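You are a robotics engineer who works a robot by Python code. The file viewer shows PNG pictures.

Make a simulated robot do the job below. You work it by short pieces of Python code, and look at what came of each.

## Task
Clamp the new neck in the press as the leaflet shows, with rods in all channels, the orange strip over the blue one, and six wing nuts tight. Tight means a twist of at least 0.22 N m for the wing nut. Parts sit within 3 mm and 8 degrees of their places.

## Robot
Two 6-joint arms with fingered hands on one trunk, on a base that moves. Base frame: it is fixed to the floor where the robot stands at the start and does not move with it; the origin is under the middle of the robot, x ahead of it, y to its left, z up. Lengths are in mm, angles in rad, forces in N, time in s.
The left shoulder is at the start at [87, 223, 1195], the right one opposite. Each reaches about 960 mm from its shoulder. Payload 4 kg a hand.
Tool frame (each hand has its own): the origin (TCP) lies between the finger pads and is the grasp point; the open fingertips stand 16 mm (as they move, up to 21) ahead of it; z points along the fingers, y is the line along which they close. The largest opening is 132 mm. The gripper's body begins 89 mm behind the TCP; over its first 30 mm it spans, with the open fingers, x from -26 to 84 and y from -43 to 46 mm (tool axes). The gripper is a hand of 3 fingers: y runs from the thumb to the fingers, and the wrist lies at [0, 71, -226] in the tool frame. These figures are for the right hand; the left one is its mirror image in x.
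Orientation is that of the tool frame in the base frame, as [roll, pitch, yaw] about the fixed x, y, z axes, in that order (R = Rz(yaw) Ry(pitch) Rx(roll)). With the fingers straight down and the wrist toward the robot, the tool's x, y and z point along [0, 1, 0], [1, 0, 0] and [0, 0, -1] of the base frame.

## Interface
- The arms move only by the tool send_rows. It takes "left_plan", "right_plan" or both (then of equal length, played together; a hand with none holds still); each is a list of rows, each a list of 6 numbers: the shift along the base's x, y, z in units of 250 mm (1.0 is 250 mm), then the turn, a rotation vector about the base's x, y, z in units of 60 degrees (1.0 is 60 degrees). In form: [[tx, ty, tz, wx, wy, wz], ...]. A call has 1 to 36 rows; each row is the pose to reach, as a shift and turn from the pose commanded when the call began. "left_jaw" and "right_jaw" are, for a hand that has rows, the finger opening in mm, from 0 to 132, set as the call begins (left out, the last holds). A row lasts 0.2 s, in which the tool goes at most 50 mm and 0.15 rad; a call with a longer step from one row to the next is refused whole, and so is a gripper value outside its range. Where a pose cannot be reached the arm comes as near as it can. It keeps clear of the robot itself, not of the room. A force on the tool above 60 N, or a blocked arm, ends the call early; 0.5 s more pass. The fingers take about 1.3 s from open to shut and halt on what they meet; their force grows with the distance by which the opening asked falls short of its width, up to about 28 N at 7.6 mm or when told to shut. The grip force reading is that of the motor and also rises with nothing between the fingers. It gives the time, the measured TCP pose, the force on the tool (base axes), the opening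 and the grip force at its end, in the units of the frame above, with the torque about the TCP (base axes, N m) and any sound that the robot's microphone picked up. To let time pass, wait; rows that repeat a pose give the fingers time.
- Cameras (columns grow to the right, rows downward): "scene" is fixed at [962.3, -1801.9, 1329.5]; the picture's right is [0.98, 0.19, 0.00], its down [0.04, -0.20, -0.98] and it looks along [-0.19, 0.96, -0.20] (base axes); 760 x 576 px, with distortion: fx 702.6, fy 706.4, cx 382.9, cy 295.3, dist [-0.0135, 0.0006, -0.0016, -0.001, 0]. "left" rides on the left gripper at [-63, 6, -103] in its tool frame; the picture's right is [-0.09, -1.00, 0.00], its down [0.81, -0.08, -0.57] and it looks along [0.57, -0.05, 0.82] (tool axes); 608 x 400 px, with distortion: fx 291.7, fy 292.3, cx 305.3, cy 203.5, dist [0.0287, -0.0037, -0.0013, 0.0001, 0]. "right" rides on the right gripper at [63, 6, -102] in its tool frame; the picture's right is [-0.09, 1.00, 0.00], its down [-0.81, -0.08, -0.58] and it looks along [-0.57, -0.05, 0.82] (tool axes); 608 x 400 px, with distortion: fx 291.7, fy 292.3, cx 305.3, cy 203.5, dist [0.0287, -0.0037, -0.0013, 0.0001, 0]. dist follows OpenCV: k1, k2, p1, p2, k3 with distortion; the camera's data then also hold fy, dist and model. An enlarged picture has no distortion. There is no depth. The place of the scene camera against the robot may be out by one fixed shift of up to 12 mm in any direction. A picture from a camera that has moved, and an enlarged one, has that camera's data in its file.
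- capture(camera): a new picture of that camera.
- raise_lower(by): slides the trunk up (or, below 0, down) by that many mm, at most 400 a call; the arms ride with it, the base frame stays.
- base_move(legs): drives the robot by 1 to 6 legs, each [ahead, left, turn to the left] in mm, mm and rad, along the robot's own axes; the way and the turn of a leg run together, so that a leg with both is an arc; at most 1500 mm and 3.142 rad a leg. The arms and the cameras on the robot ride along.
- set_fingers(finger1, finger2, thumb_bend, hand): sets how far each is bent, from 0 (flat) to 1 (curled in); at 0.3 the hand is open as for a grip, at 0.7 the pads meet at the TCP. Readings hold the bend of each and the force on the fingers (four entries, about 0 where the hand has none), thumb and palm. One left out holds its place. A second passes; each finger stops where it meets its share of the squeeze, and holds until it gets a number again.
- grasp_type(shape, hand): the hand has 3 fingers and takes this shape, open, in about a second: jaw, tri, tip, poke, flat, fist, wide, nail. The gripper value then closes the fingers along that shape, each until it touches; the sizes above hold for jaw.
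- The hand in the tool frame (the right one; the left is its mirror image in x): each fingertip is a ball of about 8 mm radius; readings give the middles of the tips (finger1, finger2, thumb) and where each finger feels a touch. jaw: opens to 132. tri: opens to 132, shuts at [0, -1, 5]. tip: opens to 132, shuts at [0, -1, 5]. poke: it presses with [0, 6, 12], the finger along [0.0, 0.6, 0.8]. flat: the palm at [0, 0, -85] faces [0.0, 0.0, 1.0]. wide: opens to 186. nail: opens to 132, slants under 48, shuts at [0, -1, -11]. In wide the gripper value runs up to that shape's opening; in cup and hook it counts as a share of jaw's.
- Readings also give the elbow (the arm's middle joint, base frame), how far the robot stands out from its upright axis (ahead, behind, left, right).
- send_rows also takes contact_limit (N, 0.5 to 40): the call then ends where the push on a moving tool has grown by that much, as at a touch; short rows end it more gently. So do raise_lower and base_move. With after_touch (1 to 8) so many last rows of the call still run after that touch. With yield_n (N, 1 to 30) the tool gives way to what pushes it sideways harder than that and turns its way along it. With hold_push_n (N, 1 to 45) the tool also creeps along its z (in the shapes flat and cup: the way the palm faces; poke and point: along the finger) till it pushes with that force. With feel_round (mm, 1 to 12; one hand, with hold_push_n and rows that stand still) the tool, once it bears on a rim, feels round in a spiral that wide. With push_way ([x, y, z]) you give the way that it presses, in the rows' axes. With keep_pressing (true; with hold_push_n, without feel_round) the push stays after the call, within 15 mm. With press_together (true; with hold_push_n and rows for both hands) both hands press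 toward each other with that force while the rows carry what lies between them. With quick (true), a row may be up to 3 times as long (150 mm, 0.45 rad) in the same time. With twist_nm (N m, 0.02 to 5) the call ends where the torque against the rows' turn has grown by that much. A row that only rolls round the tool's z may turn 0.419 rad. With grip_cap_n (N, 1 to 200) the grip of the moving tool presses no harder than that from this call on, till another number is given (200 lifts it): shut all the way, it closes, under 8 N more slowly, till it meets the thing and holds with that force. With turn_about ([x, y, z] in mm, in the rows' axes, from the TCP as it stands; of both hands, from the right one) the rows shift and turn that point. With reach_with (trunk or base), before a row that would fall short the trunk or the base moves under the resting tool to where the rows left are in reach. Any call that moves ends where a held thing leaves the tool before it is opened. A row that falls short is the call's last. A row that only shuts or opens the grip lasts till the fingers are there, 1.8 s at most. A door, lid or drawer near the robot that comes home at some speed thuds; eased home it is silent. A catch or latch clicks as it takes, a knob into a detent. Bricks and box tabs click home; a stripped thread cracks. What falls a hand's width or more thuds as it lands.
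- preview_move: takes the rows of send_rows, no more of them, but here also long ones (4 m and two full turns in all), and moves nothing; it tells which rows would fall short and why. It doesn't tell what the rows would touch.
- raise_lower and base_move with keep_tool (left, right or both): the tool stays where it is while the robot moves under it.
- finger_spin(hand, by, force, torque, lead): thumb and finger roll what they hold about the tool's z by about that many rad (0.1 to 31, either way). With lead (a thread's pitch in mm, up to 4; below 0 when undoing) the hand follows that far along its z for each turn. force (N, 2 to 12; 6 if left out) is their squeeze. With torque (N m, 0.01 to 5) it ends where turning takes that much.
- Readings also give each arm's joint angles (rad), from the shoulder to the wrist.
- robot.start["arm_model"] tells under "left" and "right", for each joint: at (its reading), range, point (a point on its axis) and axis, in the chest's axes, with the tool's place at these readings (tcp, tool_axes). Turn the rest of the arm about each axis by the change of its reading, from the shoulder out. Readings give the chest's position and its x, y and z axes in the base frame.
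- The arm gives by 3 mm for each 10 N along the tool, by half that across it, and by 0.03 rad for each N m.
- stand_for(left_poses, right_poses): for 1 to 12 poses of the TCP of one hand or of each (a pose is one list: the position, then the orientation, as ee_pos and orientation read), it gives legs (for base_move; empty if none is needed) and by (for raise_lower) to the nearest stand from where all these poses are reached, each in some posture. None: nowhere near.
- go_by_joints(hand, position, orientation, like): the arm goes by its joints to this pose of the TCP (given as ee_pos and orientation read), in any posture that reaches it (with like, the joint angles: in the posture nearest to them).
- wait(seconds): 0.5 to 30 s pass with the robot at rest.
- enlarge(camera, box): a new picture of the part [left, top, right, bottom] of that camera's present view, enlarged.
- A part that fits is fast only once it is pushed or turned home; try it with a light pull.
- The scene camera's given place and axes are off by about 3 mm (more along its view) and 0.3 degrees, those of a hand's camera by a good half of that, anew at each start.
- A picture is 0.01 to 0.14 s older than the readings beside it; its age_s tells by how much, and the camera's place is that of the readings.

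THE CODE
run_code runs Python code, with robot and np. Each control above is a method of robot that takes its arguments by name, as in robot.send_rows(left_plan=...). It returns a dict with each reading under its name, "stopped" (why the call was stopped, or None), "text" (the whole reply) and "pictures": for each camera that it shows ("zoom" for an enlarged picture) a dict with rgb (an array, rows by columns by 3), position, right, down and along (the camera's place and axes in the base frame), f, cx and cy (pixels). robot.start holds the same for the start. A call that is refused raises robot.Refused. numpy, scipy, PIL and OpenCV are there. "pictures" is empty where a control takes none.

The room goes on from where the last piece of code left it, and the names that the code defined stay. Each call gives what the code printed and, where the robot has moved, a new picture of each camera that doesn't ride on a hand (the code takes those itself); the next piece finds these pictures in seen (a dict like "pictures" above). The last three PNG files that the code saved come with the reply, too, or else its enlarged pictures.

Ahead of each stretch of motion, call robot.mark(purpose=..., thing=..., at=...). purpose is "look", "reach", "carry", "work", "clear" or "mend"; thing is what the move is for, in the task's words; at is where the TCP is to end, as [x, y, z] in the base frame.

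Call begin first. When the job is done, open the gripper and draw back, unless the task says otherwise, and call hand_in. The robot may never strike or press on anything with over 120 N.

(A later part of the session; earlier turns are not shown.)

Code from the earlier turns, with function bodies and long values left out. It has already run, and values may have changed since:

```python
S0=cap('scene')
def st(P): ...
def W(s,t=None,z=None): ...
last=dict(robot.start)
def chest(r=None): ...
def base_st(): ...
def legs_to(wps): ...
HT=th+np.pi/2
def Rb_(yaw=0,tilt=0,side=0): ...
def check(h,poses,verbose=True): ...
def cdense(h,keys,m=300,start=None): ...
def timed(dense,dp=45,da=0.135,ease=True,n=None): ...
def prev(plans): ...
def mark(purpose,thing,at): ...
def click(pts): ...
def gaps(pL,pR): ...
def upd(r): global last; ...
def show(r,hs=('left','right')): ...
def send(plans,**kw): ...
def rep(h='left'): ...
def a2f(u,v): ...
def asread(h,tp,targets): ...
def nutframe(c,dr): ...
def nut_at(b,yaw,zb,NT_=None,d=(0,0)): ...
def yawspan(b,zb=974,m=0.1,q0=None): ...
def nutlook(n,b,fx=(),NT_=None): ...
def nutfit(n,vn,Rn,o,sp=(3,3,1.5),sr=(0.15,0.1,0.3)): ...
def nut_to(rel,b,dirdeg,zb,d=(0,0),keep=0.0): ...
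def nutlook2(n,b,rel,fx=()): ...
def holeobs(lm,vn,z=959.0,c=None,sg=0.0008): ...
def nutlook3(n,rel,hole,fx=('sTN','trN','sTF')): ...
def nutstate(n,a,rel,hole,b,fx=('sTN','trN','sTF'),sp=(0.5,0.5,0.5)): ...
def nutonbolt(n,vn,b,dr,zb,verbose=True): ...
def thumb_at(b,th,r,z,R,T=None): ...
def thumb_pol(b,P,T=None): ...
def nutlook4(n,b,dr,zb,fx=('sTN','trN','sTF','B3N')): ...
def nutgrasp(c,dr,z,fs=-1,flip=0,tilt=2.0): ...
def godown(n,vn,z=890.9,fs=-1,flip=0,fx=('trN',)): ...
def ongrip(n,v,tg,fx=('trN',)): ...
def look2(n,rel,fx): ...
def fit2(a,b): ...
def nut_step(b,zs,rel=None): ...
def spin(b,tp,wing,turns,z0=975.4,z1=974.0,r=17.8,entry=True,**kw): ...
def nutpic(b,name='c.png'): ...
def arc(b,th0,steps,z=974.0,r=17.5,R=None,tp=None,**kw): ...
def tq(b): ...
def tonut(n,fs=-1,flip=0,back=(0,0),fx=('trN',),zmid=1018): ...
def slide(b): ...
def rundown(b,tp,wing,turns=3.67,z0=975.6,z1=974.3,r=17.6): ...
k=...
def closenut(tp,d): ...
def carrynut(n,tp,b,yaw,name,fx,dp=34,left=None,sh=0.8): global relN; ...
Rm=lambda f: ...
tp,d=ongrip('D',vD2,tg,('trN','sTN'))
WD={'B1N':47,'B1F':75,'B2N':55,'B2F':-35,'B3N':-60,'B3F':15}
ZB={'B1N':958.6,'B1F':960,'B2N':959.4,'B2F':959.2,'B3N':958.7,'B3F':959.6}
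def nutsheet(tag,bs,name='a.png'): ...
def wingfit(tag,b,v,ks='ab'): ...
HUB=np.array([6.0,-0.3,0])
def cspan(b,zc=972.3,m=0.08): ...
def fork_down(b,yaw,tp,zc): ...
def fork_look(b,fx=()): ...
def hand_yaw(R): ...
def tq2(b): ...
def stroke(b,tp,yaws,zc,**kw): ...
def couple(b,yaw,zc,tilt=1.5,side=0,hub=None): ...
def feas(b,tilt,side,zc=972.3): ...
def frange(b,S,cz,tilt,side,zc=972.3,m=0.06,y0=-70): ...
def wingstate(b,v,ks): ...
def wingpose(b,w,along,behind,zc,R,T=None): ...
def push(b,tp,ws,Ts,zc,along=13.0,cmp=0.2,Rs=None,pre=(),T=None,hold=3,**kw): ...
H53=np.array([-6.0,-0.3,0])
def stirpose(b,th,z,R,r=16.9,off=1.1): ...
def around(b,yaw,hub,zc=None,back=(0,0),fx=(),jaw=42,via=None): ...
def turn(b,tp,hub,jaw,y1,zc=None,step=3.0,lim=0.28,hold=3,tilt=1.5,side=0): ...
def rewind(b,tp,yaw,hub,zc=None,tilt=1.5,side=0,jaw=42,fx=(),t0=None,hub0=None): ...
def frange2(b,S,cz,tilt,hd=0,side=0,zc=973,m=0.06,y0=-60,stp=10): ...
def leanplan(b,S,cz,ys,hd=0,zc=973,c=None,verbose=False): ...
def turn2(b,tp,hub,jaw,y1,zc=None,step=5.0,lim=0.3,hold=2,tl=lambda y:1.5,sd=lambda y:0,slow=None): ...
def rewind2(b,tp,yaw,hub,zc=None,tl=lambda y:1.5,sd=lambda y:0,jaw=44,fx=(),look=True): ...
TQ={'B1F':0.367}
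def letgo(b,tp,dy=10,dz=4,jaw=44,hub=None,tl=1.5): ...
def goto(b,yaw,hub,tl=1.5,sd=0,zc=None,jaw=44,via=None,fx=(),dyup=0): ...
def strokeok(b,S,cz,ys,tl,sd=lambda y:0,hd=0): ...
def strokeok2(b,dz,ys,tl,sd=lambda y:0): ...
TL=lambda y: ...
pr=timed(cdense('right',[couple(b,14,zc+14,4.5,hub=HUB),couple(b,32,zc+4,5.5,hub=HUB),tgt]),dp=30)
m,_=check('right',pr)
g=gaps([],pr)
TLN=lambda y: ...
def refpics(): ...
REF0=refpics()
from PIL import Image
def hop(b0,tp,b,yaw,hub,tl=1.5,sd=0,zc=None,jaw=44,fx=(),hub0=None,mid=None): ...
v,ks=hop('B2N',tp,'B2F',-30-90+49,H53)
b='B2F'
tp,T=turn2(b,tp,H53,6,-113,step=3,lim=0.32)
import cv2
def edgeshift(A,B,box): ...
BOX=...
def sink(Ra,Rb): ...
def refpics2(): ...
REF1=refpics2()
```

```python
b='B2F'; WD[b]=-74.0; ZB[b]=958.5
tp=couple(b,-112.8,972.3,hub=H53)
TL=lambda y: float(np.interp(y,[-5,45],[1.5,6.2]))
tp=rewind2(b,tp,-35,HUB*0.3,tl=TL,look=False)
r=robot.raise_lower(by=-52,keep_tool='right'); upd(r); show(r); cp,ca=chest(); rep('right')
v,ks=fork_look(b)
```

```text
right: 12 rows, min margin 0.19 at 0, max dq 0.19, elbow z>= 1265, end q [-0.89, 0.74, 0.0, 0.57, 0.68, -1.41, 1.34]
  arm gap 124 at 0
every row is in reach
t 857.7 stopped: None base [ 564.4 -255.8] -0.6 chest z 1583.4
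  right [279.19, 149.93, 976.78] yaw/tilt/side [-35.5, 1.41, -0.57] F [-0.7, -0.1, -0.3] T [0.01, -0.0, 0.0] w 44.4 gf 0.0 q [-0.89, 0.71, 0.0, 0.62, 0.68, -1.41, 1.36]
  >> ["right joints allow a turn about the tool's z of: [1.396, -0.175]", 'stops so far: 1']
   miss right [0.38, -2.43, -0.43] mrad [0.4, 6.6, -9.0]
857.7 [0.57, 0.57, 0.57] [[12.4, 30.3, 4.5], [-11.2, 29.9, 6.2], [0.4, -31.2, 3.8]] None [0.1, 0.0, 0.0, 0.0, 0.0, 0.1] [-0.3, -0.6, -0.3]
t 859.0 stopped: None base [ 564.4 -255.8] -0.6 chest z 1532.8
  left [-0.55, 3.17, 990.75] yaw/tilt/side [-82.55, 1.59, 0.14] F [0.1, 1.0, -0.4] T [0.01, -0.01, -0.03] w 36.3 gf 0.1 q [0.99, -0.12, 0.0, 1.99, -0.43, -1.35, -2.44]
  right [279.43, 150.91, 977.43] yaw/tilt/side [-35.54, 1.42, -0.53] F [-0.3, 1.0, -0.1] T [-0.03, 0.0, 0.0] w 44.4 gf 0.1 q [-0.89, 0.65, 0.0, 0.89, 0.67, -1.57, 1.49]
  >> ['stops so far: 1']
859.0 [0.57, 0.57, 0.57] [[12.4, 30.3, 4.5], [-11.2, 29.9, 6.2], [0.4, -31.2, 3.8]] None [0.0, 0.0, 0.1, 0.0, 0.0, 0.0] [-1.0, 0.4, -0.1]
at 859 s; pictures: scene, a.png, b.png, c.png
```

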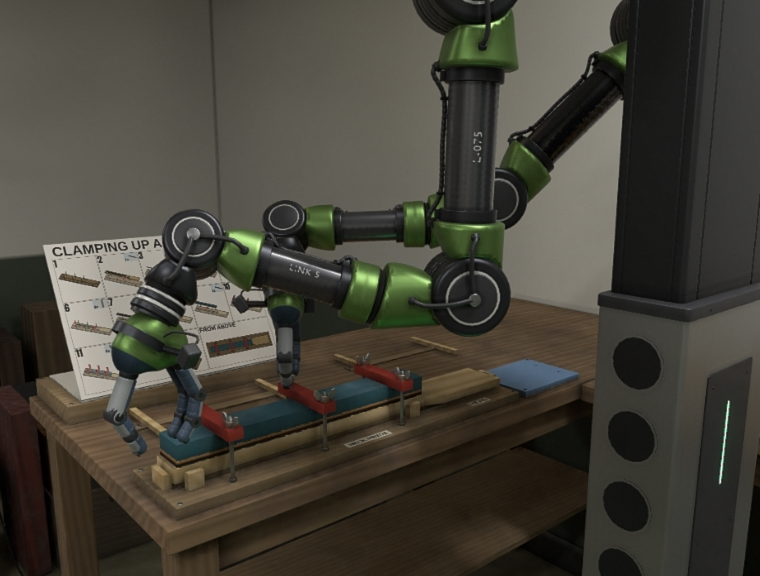

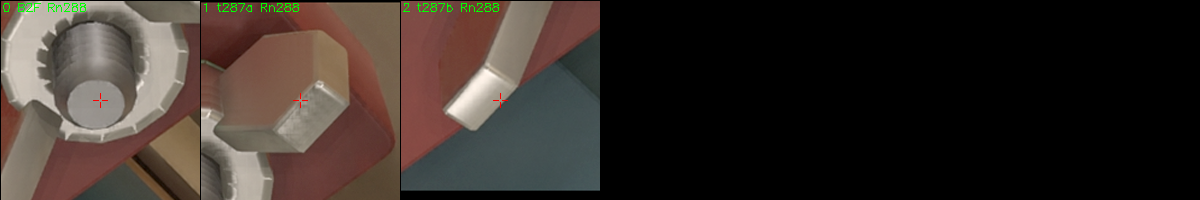

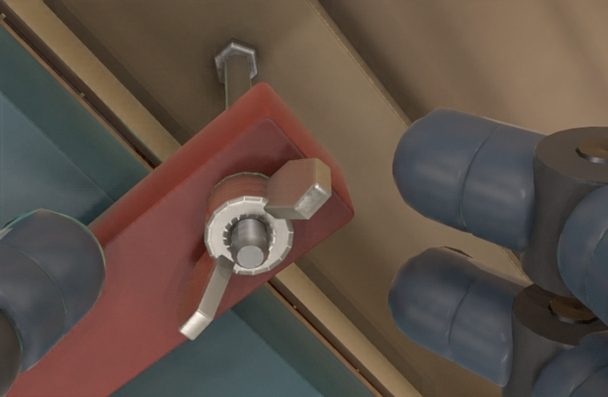

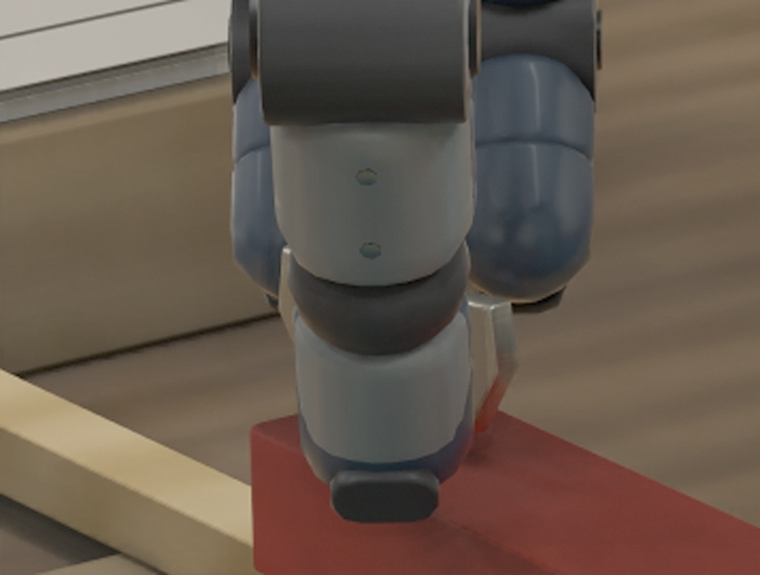

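```python
click([(95,104),(311,116),(480,98)]); tp=wingstate(b,v,ks)
tp=rewind2(b,tp,WD[b]+180-90+19,HUB,tl=TL,look=False)
tp,T=turn2(b,tp,HUB,12,-55,tl=TL,step=2.6,lim=0.41)
```

```text
B2F wings -79.6 base 958.60 res [-0.1, -0.1, -0.0, -0.3, 0.2, 0.4] tcp [279.44, 151.31, 977.18] hub in tool [0.6, 0.4, 0.0]
   finger1 along wing 29.4 behind it -13.3 h 15.0 
   finger2 along wing 12.2 behind it -29.4 h 13.0 
   thumb along wing 22.0 behind it -22.5 h 14.0 twist if alone -0.027
  right: 11 rows, min margin 0.15 at 10, max dq 0.12, elbow z>= 1261, end q [-0.96, 0.93, 0.0, 0.36, 0.26, -1.85, 0.44]
  arm gap 128 at 10
every row is in reach
t 862.0 stopped: None base [ 564.4 -255.8] -0.6 chest z 1531.6
  right [283.37, 156.14, 976.68] yaw/tilt/side [29.53, 4.63, -0.07] F [0.8, -0.7, 0.4] T [-0.03, 0.02, -0.02] w 44.4 gf 0.0 q [-0.96, 0.96, 0.0, 0.32, 0.26, -1.83, 0.43]
  >> ["right joints allow a turn about the tool's z of: [2.443, 0.0]", 'stops so far: 1']
   miss right [-1.08, 1.67, -1.37] mrad [-2.1, 0.6, 2.9]
862.0 [0.57, 0.57, 0.57] [[12.4, 30.3, 4.5], [-11.2, 29.9, 6.2], [0.4, -31.2, 3.8]] None [0.2, 0.1, 0.0, 0.1, 0.1, 0.1] [1.0, 0.2, 0.4]
t 863.2 stopped: None base [ 564.4 -255.9] -0.6 chest z 1531.2
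  right [284.55, 152.89, 975.56] yaw/tilt/side [29.61, 4.49, 0.0] F [5.2, -3.7, 0.7] T [-0.05, -0.02, 0.06] w 14.2 gf 15.6 q [-0.96, 0.97, 0.0, 0.28, 0.26, -1.82, 0.43]
  >> ["right joints allow a turn about the tool's z of: [2.443, 0.0]", 'stops so far: 1']
   miss right [1.18, -3.25, 0.27] mrad [-1.4, -2.3, 1.3]
863.2 [0.71, 0.74, 0.67] [[11.9, 8.7, 1.9], [-11.4, 2.1, -1.0], [0.3, -6.6, -0.7]] [[7.7, 6.3, 8.7], None, [3.9, -6.1, 8.2]] [4.8, 0.0, 0.0, 0.0, 12.5, 0.0] [6.1, 1.8, 0.7]
  right: 35 rows, min margin 0.17 at 0, max dq 0.05, elbow z>= 1231, end q [-0.9, 0.55, 0.0, 1.05, 0.65, -1.42, 1.81]
t 871.2 stopped: None base [ 564.4 -255.9] -0.6 chest z 1531.8
  right [283.87, 147.45, 976.99] yaw/tilt/side [-54.13, 1.66, 0.08] F [4.6, 1.6, 4.4] T [-0.02, -0.12, 0.34] w 10.4 gf 0.8 q [-0.9, 0.56, 0.0, 1.05, 0.65, -1.43, 1.8]
  >> ["right joints allow a turn about the tool's z of: [1.047, -1.047]", 'stops so far: 1']
   miss right [0.98, 2.26, 1.43] mrad [2.8, -6.6, 11.2]
871.2 [0.67, 0.67, 0.68] [[12.6, 13.0, 3.7], [-12.0, 13.8, 4.9], [0.1, -9.3, 1.7]] [[7.6, 13.1, 3.8], None, [5.3, -8.9, 9.3]] [15.4, 0.1, 0.0, 0.0, 17.7, 0.0] [1.6, 4.6, 4.4]
   twist about bolt 0.368 yaw -54.1 touch radii [14.4, None, 7.6] pad forces 15.4 17.7 net [4.6, 1.6, 4.4] []
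   all pads [15.4, 0.1, 0.0, 0.0, 17.7, 0.0]
at 871 s; pictures: scene, b.png, c.png
```

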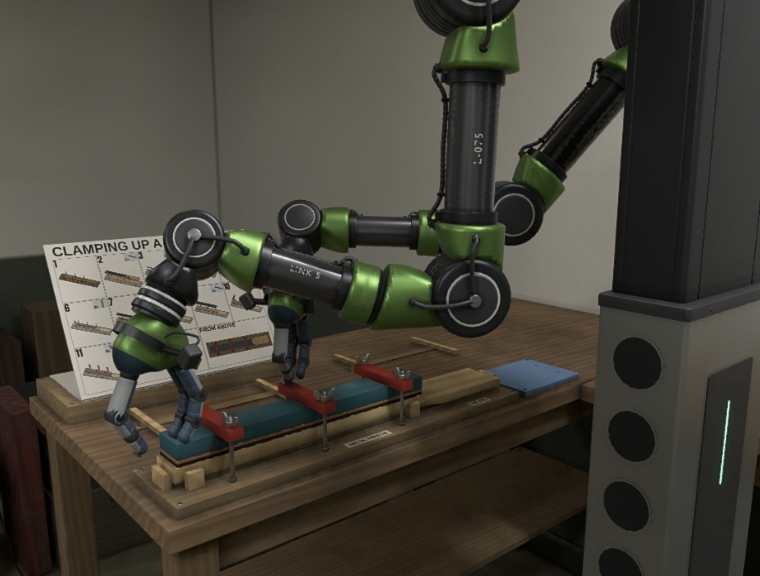

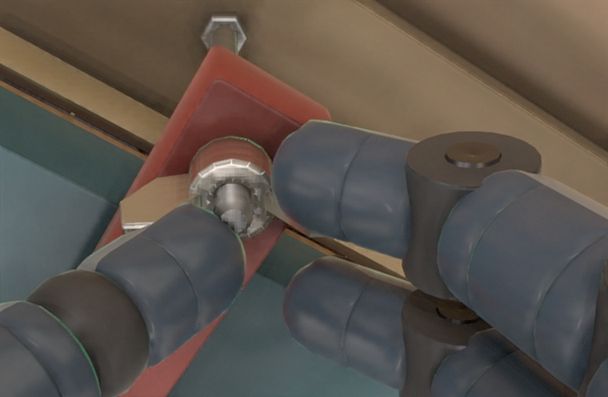

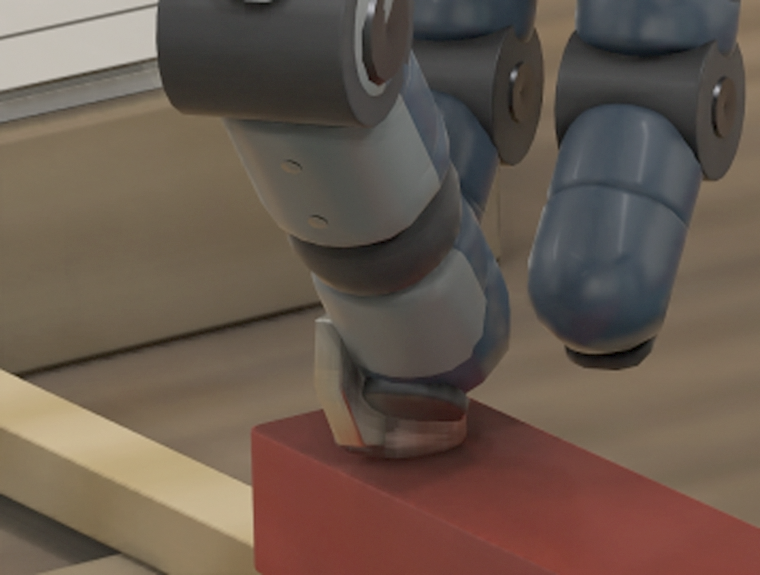

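```python
TQ[b]=T; WD[b]=30.0; ZB[b]=958.3
v,ks=hop('B2F',tp,'B2N',WD['B2N']-90+48,H53); b='B2N'
```

```text
right: 9 rows, min margin 0.47 at 2, max dq 0.09, elbow z>= 1199, end q [-1.05, 0.38, 0.0, 1.31, 0.59, -1.37, 2.05]
  arm gap 68 at 6
[[284.0, 148.0, 977.0], [285.0, 148.0, 978.0], [284.0, 148.0, 994.0], [281.0, 130.0, 1000.0], [279.0, 105.0, 1000.0], [278.0, 80.0, 1000.0], [276.0, 55.0, 999.0], [276.0, 53.0, 985.0], [276.0, 53.0, 977.0]]
every row is in reach
t 874.7 stopped: None base [ 564.4 -255.8] -0.6 chest z 1531.6
  right [275.51, 52.96, 976.83] yaw/tilt/side [-59.53, 1.58, 0.29] F [0.7, -0.5, -0.4] T [-0.02, -0.03, 0.01] w 43.3 gf 0.0 q [-1.05, 0.39, 0.0, 1.32, 0.58, -1.37, 2.07]
  >> ["right joints allow a turn about the tool's z of: [0.698, -1.396]", 'stops so far: 1']
   miss right [-0.78, -0.29, -0.28] mrad [-3.7, -3.9, -9.4]
874.7 [0.56, 0.56, 0.57] [[11.7, 31.5, 4.4], [-11.8, 30.1, 6.4], [0.3, -31.2, 4.9]] None [0.1, 0.0, 0.0, 0.1, 0.0, 0.0] [0.8, 0.2, -0.4]
at 875 s; pictures: scene, a.png, b.png, c.png
```

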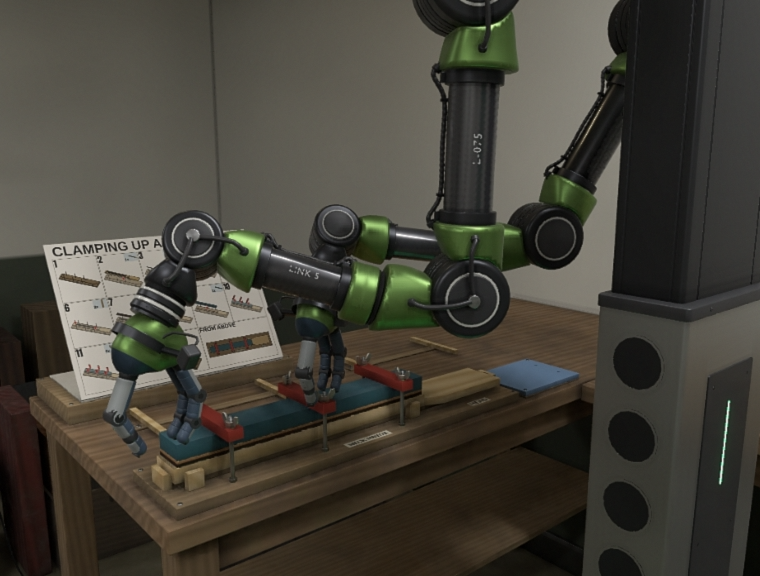

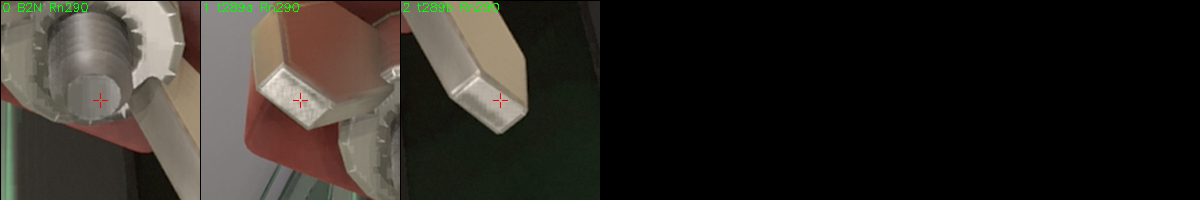

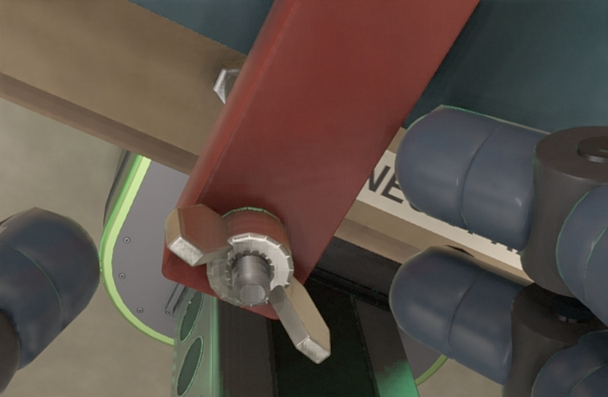

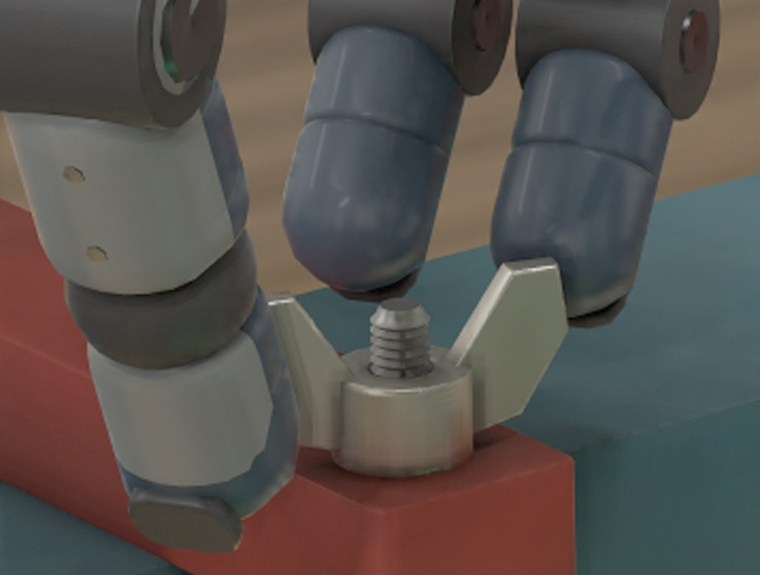

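```python
def turn3(b,tp,hub,jaw,y1,top=0.42,zc=None,step=3.0,hold=2,tl=lambda y:1.5,sd=lambda y:0):
    zc=zc or ZB[b]+13.6; y0=hand_yaw(tp[1]); c0=couple(b,y0,zc,tl(y0),sd(y0),hub=hub)
    mark('work','wing nuts',couple(b,y1,zc,tl(y1),sd(y1),hub=hub)[0])
    if jaw is not None: send({'right':asread('right',tp,[c0]*2)},right_jaw=jaw,grip_cap_n=200); rep('right'); tp=c0
    T0=max(0.,float(last['right_torque'][2])); print('   start twist',T0)
    tp,T=turn2(b,tp,hub,None,y1,zc=zc,step=step,lim=max(0.08,top-T0),hold=hold,tl=tl,sd=sd)
    if last['stopped'] and 'held thing' in last['stopped'] and T<0.12 and hand_yaw(tp[1])-y1>4:
        tp,T=turn2(b,tp,hub,None,y1,zc=zc,step=step,lim=top-T,hold=hold,tl=tl,sd=sd)
    return tp,T
click([(94,98),(295,97),(489,103)]); tp=wingstate(b,v,ks)
tp,T=turn3(b,tp,H53,6,-101,top=0.45,step=2.5)
```

```text
B2N wings -18.4 base 958.27 res [0.3, -0.1, 0.2, -0.2, -0.4, 0.3] tcp [276.0, 53.1, 976.84] hub in tool [-6.0, 0.2, 0.0]
   finger1 along wing 7.3 behind it 35.3 h 15.0 
   finger2 along wing 24.2 behind it 18.8 h 13.1 
   thumb along wing 25.3 behind it 19.4 h 12.8 twist if alone 0.022
t 875.7 stopped: None base [ 564.4 -255.8] -0.6 chest z 1529.8
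  right [274.48, 50.44, 974.89] yaw/tilt/side [-59.26, 1.48, -0.1] F [-3.5, -2.8, -0.5] T [0.0, -0.05, 0.29] w 15.2 gf 27.9 q [-1.05, 0.38, 0.0, 1.32, 0.59, -1.36, 2.06]
  >> ["right joints allow a turn about the tool's z of: [0.698, -1.396]", 'stops so far: 1']
   miss right [-1.38, -2.7, -1.2] mrad [1.5, 0.8, 4.7]
875.7 [0.73, 0.66, 0.66] [[11.9, 3.2, -1.3], [-13.0, 15.4, 5.0], [0.0, -11.8, 1.9]] [None, [-14.3, 11.2, 5.3], [4.2, -7.2, 1.5]] [0.0, 11.2, 0.0, 0.1, 15.9, 0.0] [0.0, -4.5, -0.5]
   start twist 0.29
  right: 19 rows, min margin 0.15 at 16, max dq 0.05, elbow z>= 1182, end q [-1.13, 0.29, 0.0, 1.46, 0.18, -1.09, 2.85]
t 880.5 stopped: None base [ 564.4 -255.8] -0.6 chest z 1529.8
  right [277.91, 54.05, 976.36] yaw/tilt/side [-100.35, 1.28, 0.03] F [-3.4, -2.2, 0.4] T [0.04, -0.0, 0.37] w 11.8 gf 22.1 q [-1.12, 0.3, 0.0, 1.45, 0.2, -1.09, 2.83]
  >> ["right joints allow a turn about the tool's z of: [0.0, -2.094]", 'stops so far: 1']
   miss right [-0.78, 3.03, 1.46] mrad [-1.6, 3.9, 6.9]
880.5 [0.75, 0.66, 0.67] [[11.9, -1.1, -1.4], [-13.0, 15.4, 5.0], [-0.2, -11.5, 3.0]] [[8.7, -6.0, -1.1], [-14.8, 11.0, 4.8], [3.3, -7.1, 2.1]] [2.2, 14.0, 0.1, 0.0, 19.9, 0.1] [-0.4, -4.0, 0.4]
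   twist about bolt 0.393 yaw -100.4 touch radii [16.7, 12.6, 13.0] pad forces 2.2 19.9 net [-3.4, -2.2, 0.4] []
   all pads [2.2, 14.0, 0.1, 0.0, 19.9, 0.1]
at 881 s; pictures: scene, b.png, c.png
```

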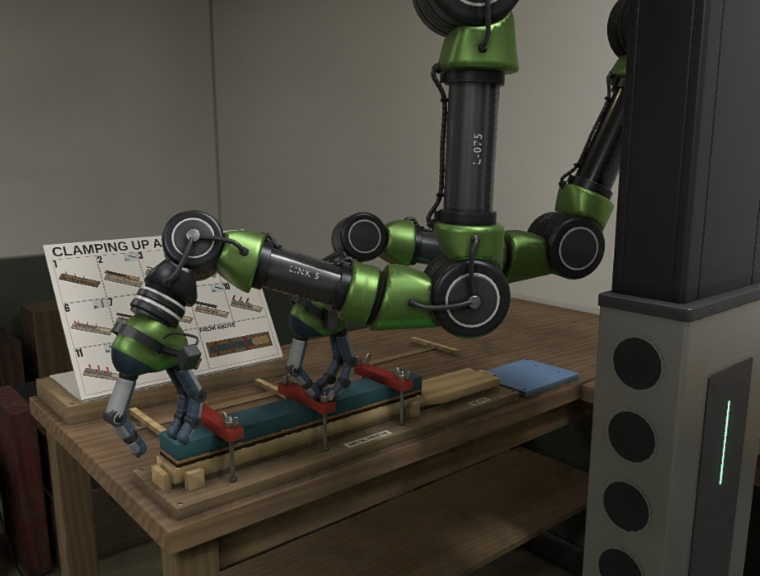

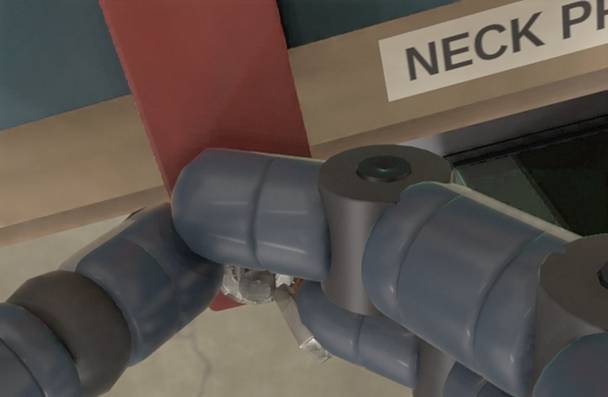

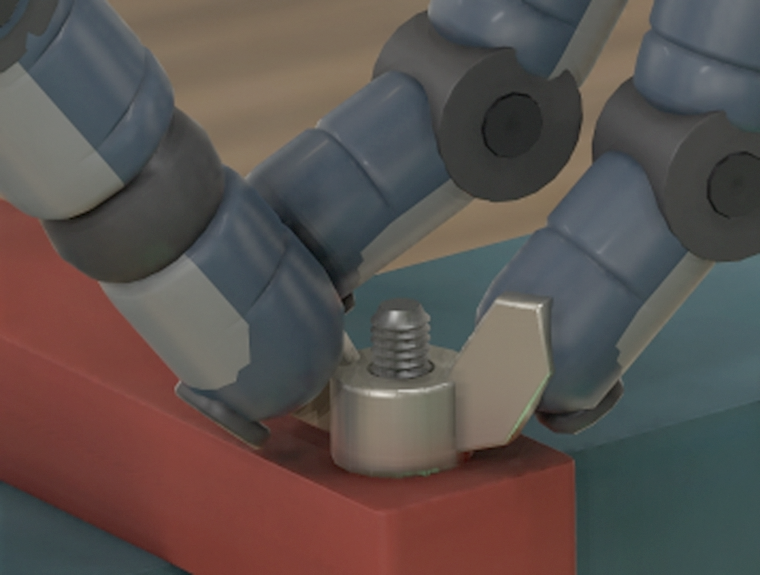

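```python
TQ[b]=T; WD[b]=-63.0; ZB[b]=958.1
print(st(np.array([0,0,0.])))
TL3=lambda y: float(np.interp(y,[-25,15],[1.5,6.0]))
for S in ((590,-410),(590,-420),(590,-430),(600,-410),(600,-420)):
    print(S,'N',[ (cz,strokeok('B3N',S,cz,[-30,0,12,22],lambda y:1.5)[1:]) for cz in (1586,)])
    for cz in (1530,1515,1500): print('    F',cz,strokeok('B3F',S,cz,[-30,-10,0,10,20],TL3)[1:])
print([ (bb,frange2(bb,(590,-420),cz,1.5,stp=3)) for bb,cz in (('B3N',1586),('B3F',1515))])
```

```text
[ 497.7 1087.9    0. ]
(590, -410) N [(1586, [(0, 0.09, 0.8, 192), (12, 0.04, 0.73, 189), (22, 0.02, 0.68, 186)])]
    F 1530 [(-10, None)]
    F 1515 [(-10, 0.17, 0.47, 245), (0, 0.15, 0.4, 243), (10, 0.13, 0.38, 239), (20, 0.13, 0.32, 235)]
    F 1500 [(-10, 0.1, 0.58, 243), (0, 0.07, 0.54, 240), (10, 0.04, 0.52, 236), (20, 0.03, 0.5, 233)]
(590, -420) N [(1586, [(0, 0.11, 0.74, 196), (12, 0.07, 0.66, 194), (22, 0.06, 0.59, 193)])]
    F 1530 [(-10, None)]
    F 1515 [(-10, None)]
    F 1500 [(-10, 0.16, 0.44, 251), (0, 0.15, 0.36, 247), (10, 0.13, 0.33, 242), (20, None)]
(590, -430) N [(1586, [(0, 0.13, 0.66, 201), (12, 0.11, 0.56, 201), (22, 0.11, 0.48, 201)])]
    F 1530 []
    F 1515 [(-10, None)]
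    F 1500 [(-10, None)]
(600, -410) N [(1586, [(0, 0.11, 0.75, 190), (12, 0.08, 0.67, 188), (22, 0.06, 0.6, 186)])]
    F 1530 [(-10, None)]
    F 1515 [(-10, 0.24, 0.31, 245), (0, None)]
    F 1500 [(-10, 0.14, 0.49, 242), (0, 0.12, 0.43, 239), (10, 0.1, 0.41, 235), (20, 0.1, 0.36, 231)]
(600, -420) N [(1586, [(0, 0.14, 0.68, 195), (12, 0.11, 0.58, 194), (22, 0.1, 0.5, 194)])]
    F 1530 []
    F 1515 [(-10, None)]
    F 1500 [(-10, None)]
[('B3N', [-126, 21]), ('B3F', [-132, -21])]
at 881 s; pictures: none, as the robot has not moved
```

```python
y0=hand_yaw(tp[1]); z0=st(tp[0])[2]-4.3
T=asread('right',tp,[couple('B2N',y0+dy,z0+dz,1.5,hub=H53) for dy,dz in ((5,0),(9,1.5))])
R80=Rb_(-80,1.5); pS=st(stirpose('B3F',80,974.6,R80)[0]); print(pS)
S0=np.array(base_st()[:2]) if True else None; print(base_st())
S1=np.array([594,-409.]); d=S1-S0
k=[couple('B2N',y0+11,z0+26,1.5,hub=H53),(W(350,170,1025),Rb_(-84,1.5)),(W(pS[0]-d[0],pS[1]-d[1],1032),R80)]
pr=T+timed(cdense('right',k,start=T[-1]),dp=42); m,_=check('right',pr); g=gaps([],pr); print([st(x[0]).round().tolist() for x in pr])
assert g>12 and m>0.03 and prev({'right':pr})
mark('reach','wing nuts',W(pS[0],pS[1],1004)); send({'right':pr},right_jaw=50); rep('right')
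r=robot.base_move(legs=legs_to([(S1[0],S1[1],HT)])); upd(r); show(r); cp,ca=chest()
REF2=refpics2(); sink(REF0,REF2)
```

```text
[477.  174.5 979.8]
Traceback (most recent call last):
  File "code535", line 4, in <module>
    S0=np.array(base_st()[:2]) if True else None; print(base_st())
       ~~~~~~~~^^^^^^^^^^^^^^^
ValueError: setting an array element with a sequence. The requested array has an inhomogeneous shape after 1 dimensions. The detected shape was (2,) + inhomogeneous part.
at 881 s; pictures: none, as the robot has not moved
```

```python
print(base_st()); S0=np.array(base_st()[0][:2],float); d=(S1:=np.array([594,-409.]))-S0; print(d)
k=[couple('B2N',y0+11,z0+26,1.5,hub=H53),(W(350,170,1025),Rb_(-84,1.5)),(W(pS[0]-d[0],pS[1]-d[1],1032),R80)]
pr=T+timed(cdense('right',k,start=T[-1]),dp=42); m,_=check('right',pr); g=gaps([],pr); print([st(x[0]).round().tolist() for x in pr])
assert g>12 and m>0.03 and prev({'right':pr})
mark('reach','wing nuts',W(pS[0],pS[1],1004)); send({'right':pr},right_jaw=50); rep('right')
r=robot.base_move(legs=legs_to([(S1[0],S1[1],HT)])); upd(r); show(r); cp,ca=chest()
REF2=refpics2(); sink(REF0,REF2)
```

```text
(array([ 564.4, -255.8]), 2.46)
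[  29.6 -153.2]
  right: 12 rows, min margin 0.27 at 0, max dq 0.11, elbow z>= 1184, end q [-0.49, 0.57, 0.0, 1.18, 0.64, -1.52, 1.92]
  arm gap 68 at 2
[[277.0, 54.0, 976.0], [277.0, 54.0, 978.0], [279.0, 54.0, 1002.0], [300.0, 84.0, 1016.0], [321.0, 119.0, 1021.0], [341.0, 154.0, 1024.0], [362.0, 189.0, 1026.0], [383.0, 224.0, 1029.0], [404.0, 258.0, 1030.0], [426.0, 293.0, 1032.0], [441.0, 317.0, 1032.0], [447.0, 328.0, 1032.0]]
every row is in reach
t 883.4 stopped: None base [ 564.4 -255.8] -0.6 chest z 1530.9
  right [449.79, 326.14, 1032.3] yaw/tilt/side [-80.76, 1.48, 0.08] F [0.3, -0.1, 0.4] T [-0.03, 0.02, -0.02] w 49.4 gf 0.1 q [-0.49, 0.56, 0.0, 1.19, 0.63, -1.52, 1.94]
  >> ["right joints allow a turn about the tool's z of: [0.873, -1.571]", 'stops so far: 1']
   miss right [2.38, -1.56, 0.3] mrad [-1.5, 0.1, -13.3]
883.4 [0.55, 0.55, 0.55] [[12.4, 32.6, 5.1], [-11.8, 32.2, 4.6], [0.1, -33.9, 3.9]] None [0.1, 0.0, 0.1, 0.0, 0.0, 0.0] [0.3, 0.2, 0.4]
t 885.7 stopped: None base [ 592.1 -405.9] -0.1 chest z 1529.9
  left [27.03, -152.86, 990.45] yaw/tilt/side [-82.05, 1.67, 0.22] F [0.6, -0.7, 0.3] T [0.0, 0.01, 0.01] w 36.3 gf 0.0 q [0.99, -0.11, 0.0, 1.99, -0.43, -1.35, -2.45]
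  right [475.15, 175.3, 1032.26] yaw/tilt/side [-80.33, 1.51, -0.04] F [-0.3, -0.1, -1.0] T [-0.01, 0.01, 0.03] w 49.4 gf 0.1 q [-0.49, 0.56, 0.0, 1.19, 0.63, -1.52, 1.94]
  >> ['stops so far: 1']
heel [('caul/cork', -0.012), ('caul top far', 0.046), ('table strip', -0.024)]
b1 [('caul/cork', -0.061), ('bar', -0.009), ('caul far', 0.131)]
b2 [('caul/cork', -0.169), ('caul far', -0.061)]
b3 [('caul/cork', 0.014)]
end [('caul/cork', 0.018), ('caul top', -0.003)]
at 886 s; pictures: scene, 4355_zoom.png, 4356_zoom.png, 4357_zoom.png
```

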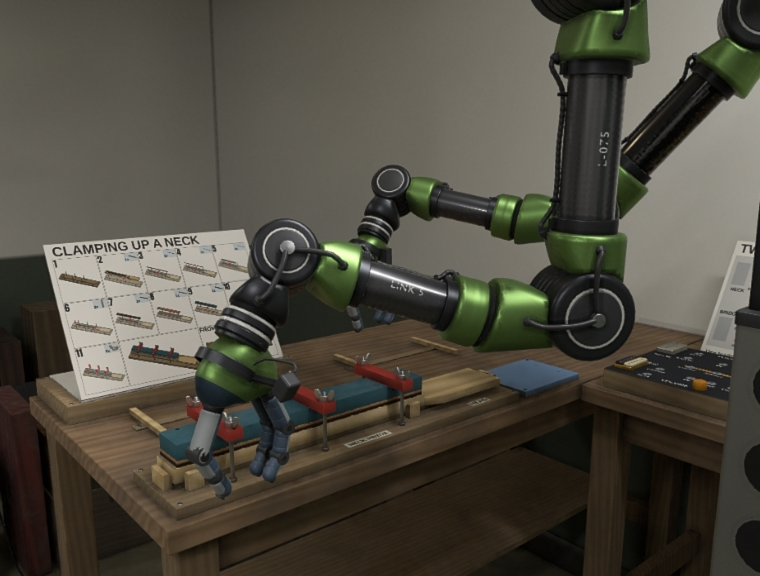

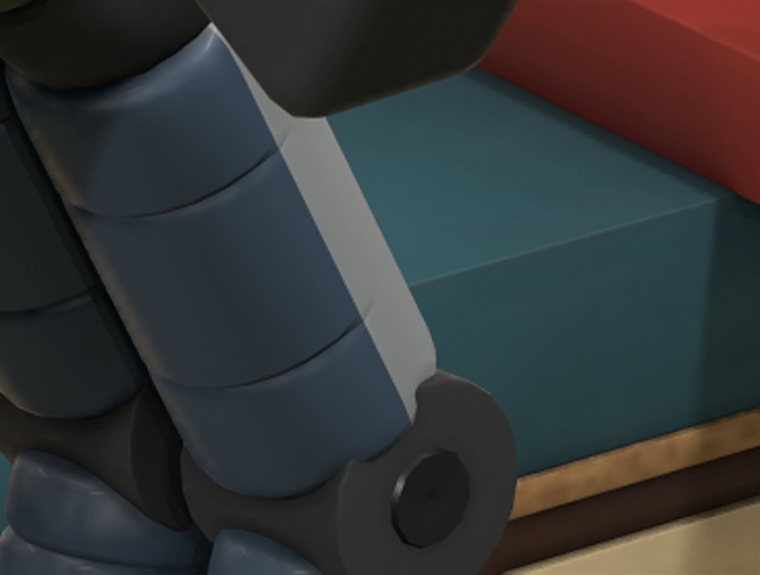

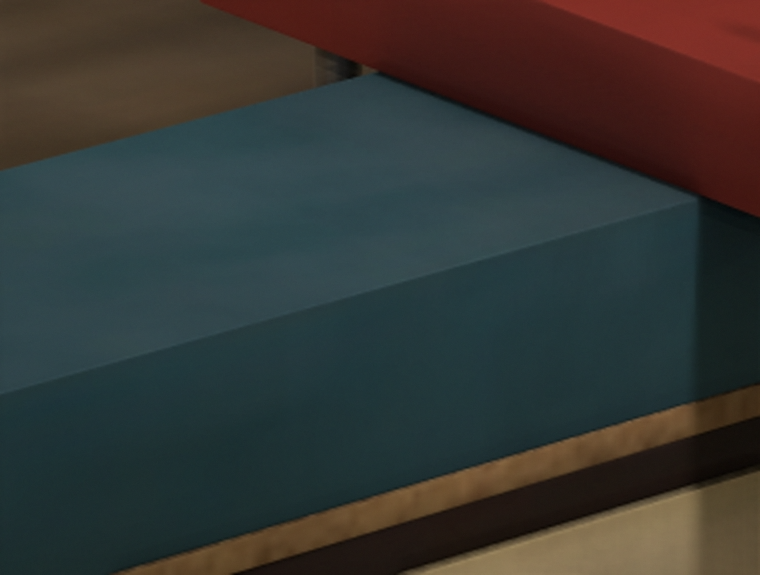

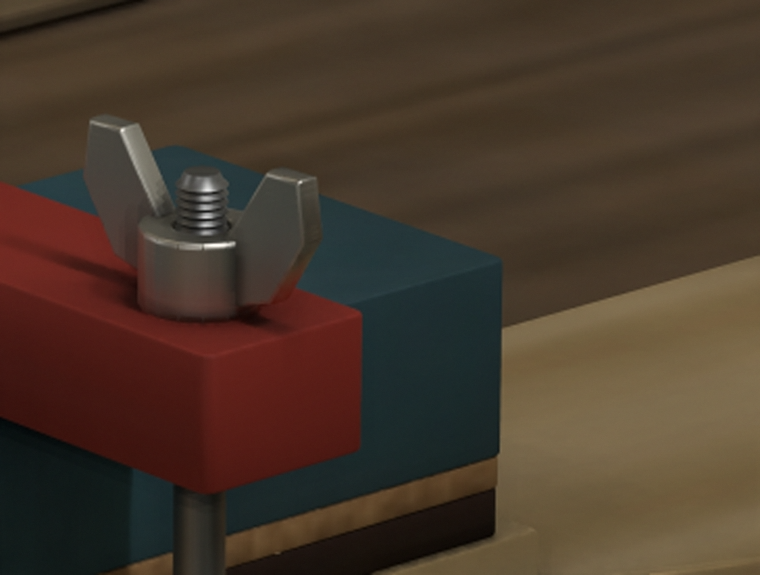

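```python
print(cp[2],[l for l in last['text'].split('\n') if 'trunk travel' in l])
for dz in (-5,-12,-20,-28):
    for t1 in (4,6):
        print('F',dz,t1,strokeok2('B3F',dz,[-30,-10,0,10,20],lambda y: float(np.interp(y,[-25,15],[1.5,t1])))[1:])
for tl_,sd_ in ((1.5,0),(-2,0),(-4,0),(-2,4),(0,5),(-4,4),(2,5),(0,-4)):
    print('N',tl_,sd_,strokeok2('B3N',57,[-30,0,12,22],lambda y:tl_,lambda y:sd_)[1:])
```

```text
1529.9 ['trunk travel left (down, up): [-783.0, 57.0]']
F -5 4 [(-10, 0.17, 0.48, 244), (0, 0.17, 0.35, 244), (10, None)]
F -5 6 [(-10, 0.16, 0.52, 242), (0, 0.14, 0.47, 239), (10, 0.11, 0.45, 235), (20, 0.1, 0.42, 232)]
F -12 4 [(-10, 0.13, 0.54, 243), (0, 0.12, 0.44, 241), (10, 0.12, 0.35, 239), (20, None)]
F -12 6 [(-10, 0.13, 0.57, 241), (0, 0.1, 0.53, 238), (10, 0.07, 0.52, 233), (20, 0.06, 0.49, 230)]
F -20 4 [(-10, 0.1, 0.59, 242), (0, 0.08, 0.52, 240), (10, 0.06, 0.45, 237), (20, 0.07, 0.37, 235)]
F -20 6 [(-10, 0.1, 0.62, 240), (0, 0.06, 0.59, 237), (10, 0.03, 0.57, 233), (20, 0.02, 0.55, 229)]
F -28 4 [(-10, 0.07, 0.64, 242), (0, 0.04, 0.57, 239), (10, 0.02, 0.52, 236), (20, 0.02, 0.46, 233)]
F -28 6 [(-10, 0.07, 0.67, 239), (0, 0.03, 0.63, 236), (10, -0.0, 0.62, 232), (20, -0.02, 0.6, 229)]
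N 1.5 0 [(0, 0.07, 0.86, 189), (12, 0.02, 0.79, 186), (22, 0.0, 0.74, 183)]
N -2 0 [(0, 0.07, 0.75, 195), (12, 0.03, 0.65, 193), (22, 0.02, 0.57, 191)]
N -4 0 [(0, 0.07, 0.67, 199), (12, 0.05, 0.54, 199), (22, 0.07, 0.41, 200)]
N -2 4 [(0, 0.08, 0.65, 193), (12, 0.06, 0.55, 191), (22, 0.05, 0.48, 189)]
N 0 5 [(0, 0.08, 0.7, 188), (12, 0.04, 0.63, 184), (22, 0.02, 0.59, 181)]
N -4 4 [(0, 0.09, 0.55, 199), (12, 0.1, 0.39, 201), (22, None)]
N 2 5 [(0, 0.08, 0.77, 184), (12, 0.03, 0.72, 180), (22, 0.01, 0.69, 176)]
N 0 -4 [(0, 0.07, 0.88, 195), (12, 0.02, 0.79, 193), (22, 0.0, 0.72, 191)]
at 886 s; pictures: none, as the robot has not moved
```

```python
b='B3F'
print(strokeok2('B3F',0,[-30,-10,0,10,20],lambda y: float(np.interp(y,[-30,10],[1.5,6])))[1:])
v,ks=fork_look(b,fx=('B3N','B2F','B2N'))
```

```text
[(-10, 0.18, 0.51, 241), (0, 0.15, 0.46, 238), (10, 0.13, 0.45, 234), (20, 0.15, 0.34, 233)]
at 886 s; pictures: a.png, b.png, c.png
```

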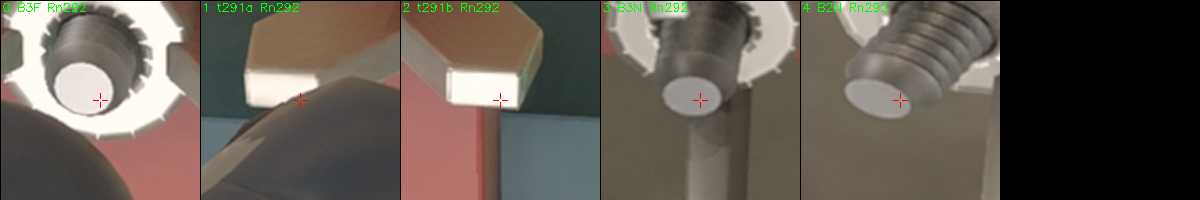

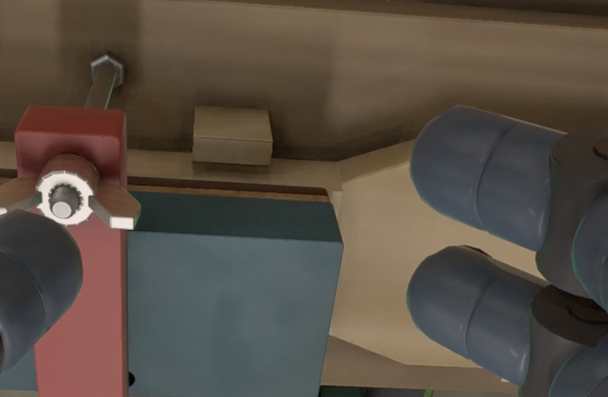

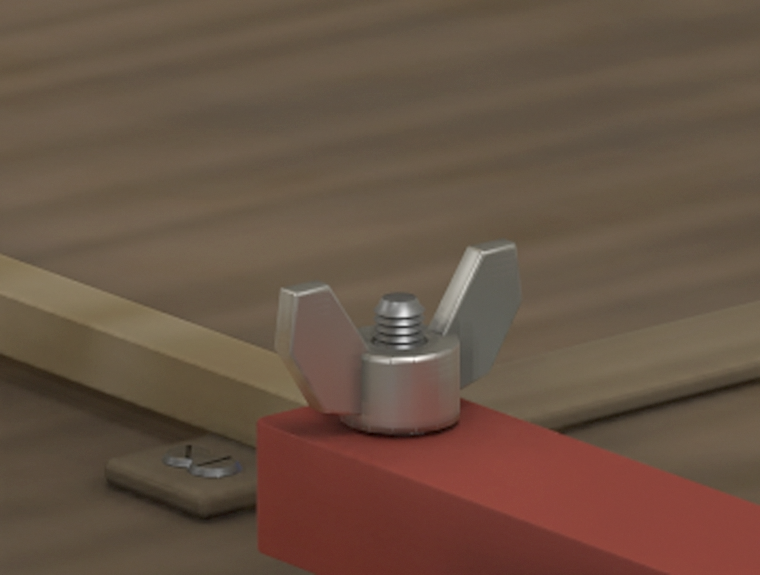

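```python
click([(84,88),(283,87),(484,88),(692,95),(877,98)]); tp=wingstate(b,v,ks)
zt=974.2
s0=stirpose(b,78,zt,R80); up=stirpose(b,80,zt+20,R80)
pr=asread('right',tp,timed(cdense('right',[up,s0],start=tp),dp=22)); m,_=check('right',pr); assert m>0.03 and prev({'right':pr})
mark('reach','wing nuts',s0[0]); send({'right':pr}); rep('right'); tp=s0
ths=np.linspace(78,-247,23)[1:]
pr=asread('right',tp,[stirpose(b,t_,zt-0.8*(78-t_)/360,R80) for t_ in ths]); m,_=check('right',pr); assert m>0.03
mark('work','wing nuts',pr[-1][0]); send({'right':pr},contact_limit=6); rep('right'); tq2(b)
v,ks=fork_look(b)
```

```text
B3F wings -1.9 base 959.73 res [0.2, 0.2, 0.6, 0.2, 0.2, 0.0, -1.2, -0.4, 0.1, 0.1] tcp [476.06, 174.14, 1031.83] hub in tool [-16.0, -40.1, -1.1]
   finger1 along wing 65.7 behind it 42.3 h 67.9 
   finger2 along wing 70.1 behind it 18.5 h 68.4 
   thumb along wing 3.0 behind it 17.0 h 67.3 twist if alone 0.005
  right: 4 rows, min margin 0.51 at 0, max dq 0.06, elbow z>= 1233, end q [-0.48, 0.56, 0.0, 1.04, 0.65, -1.41, 1.84]
every row is in reach
t 887.0 stopped: None base [ 592.1 -405.9] -0.1 chest z 1530.3
  right [477.96, 173.7, 981.1] yaw/tilt/side [-79.91, 1.55, -0.1] F [0.0, 0.3, -0.2] T [0.01, 0.01, -0.02] w 49.4 gf 0.1 q [-0.48, 0.56, 0.0, 1.04, 0.64, -1.41, 1.84]
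  >> ["right joints allow a turn about the tool's z of: [1.047, -1.047]", 'stops so far: 1']
   miss right [1.26, -1.88, 1.23] mrad [1.3, -1.8, -0.2]
887.0 [0.55, 0.55, 0.55] [[12.4, 32.6, 5.1], [-11.8, 32.2, 4.6], [0.1, -33.9, 3.9]] None [0.0, 0.0, 0.0, 0.0, 0.0, 0.0] [-0.2, 0.2, -0.2]
  right: 22 rows, min margin 0.55 at 6, max dq 0.02, elbow z>= 1213, end q [-0.5, 0.58, 0.0, 1.02, 0.64, -1.39, 1.85]
t 892.0 stopped: None base [ 592.1 -405.9] -0.1 chest z 1530.4
  right [465.9, 173.5, 979.71] yaw/tilt/side [-79.82, 1.48, -0.18] F [-2.8, -1.0, -0.6] T [-0.04, 0.03, -0.01] w 50.5 gf 0.1 q [-0.5, 0.58, 0.0, 1.01, 0.64, -1.38, 1.84]
  >> ["right joints allow a turn about the tool's z of: [1.047, -0.873]", 'stops so far: 1']
   miss right [-1.94, 0.77, -0.66] mrad [1.1, 1.5, 1.5]
892.0 [0.55, 0.55, 0.54] [[12.4, 32.6, 5.1], [-11.8, 32.2, 4.6], [0.4, -35.3, 4.4]] [None, None, [-2.4, -28.4, 3.9]] [0.0, 0.0, 0.0, 0.1, 2.4, 0.1] [-1.0, -2.8, -0.6]
   twist about bolt 0.026 yaw -79.8 touch radii [None, None, 14.4] pad forces 0.0 2.4 net [-2.8, -1.0, -0.6] []
at 892 s; pictures: scene, a.png, b.png, c.png
```

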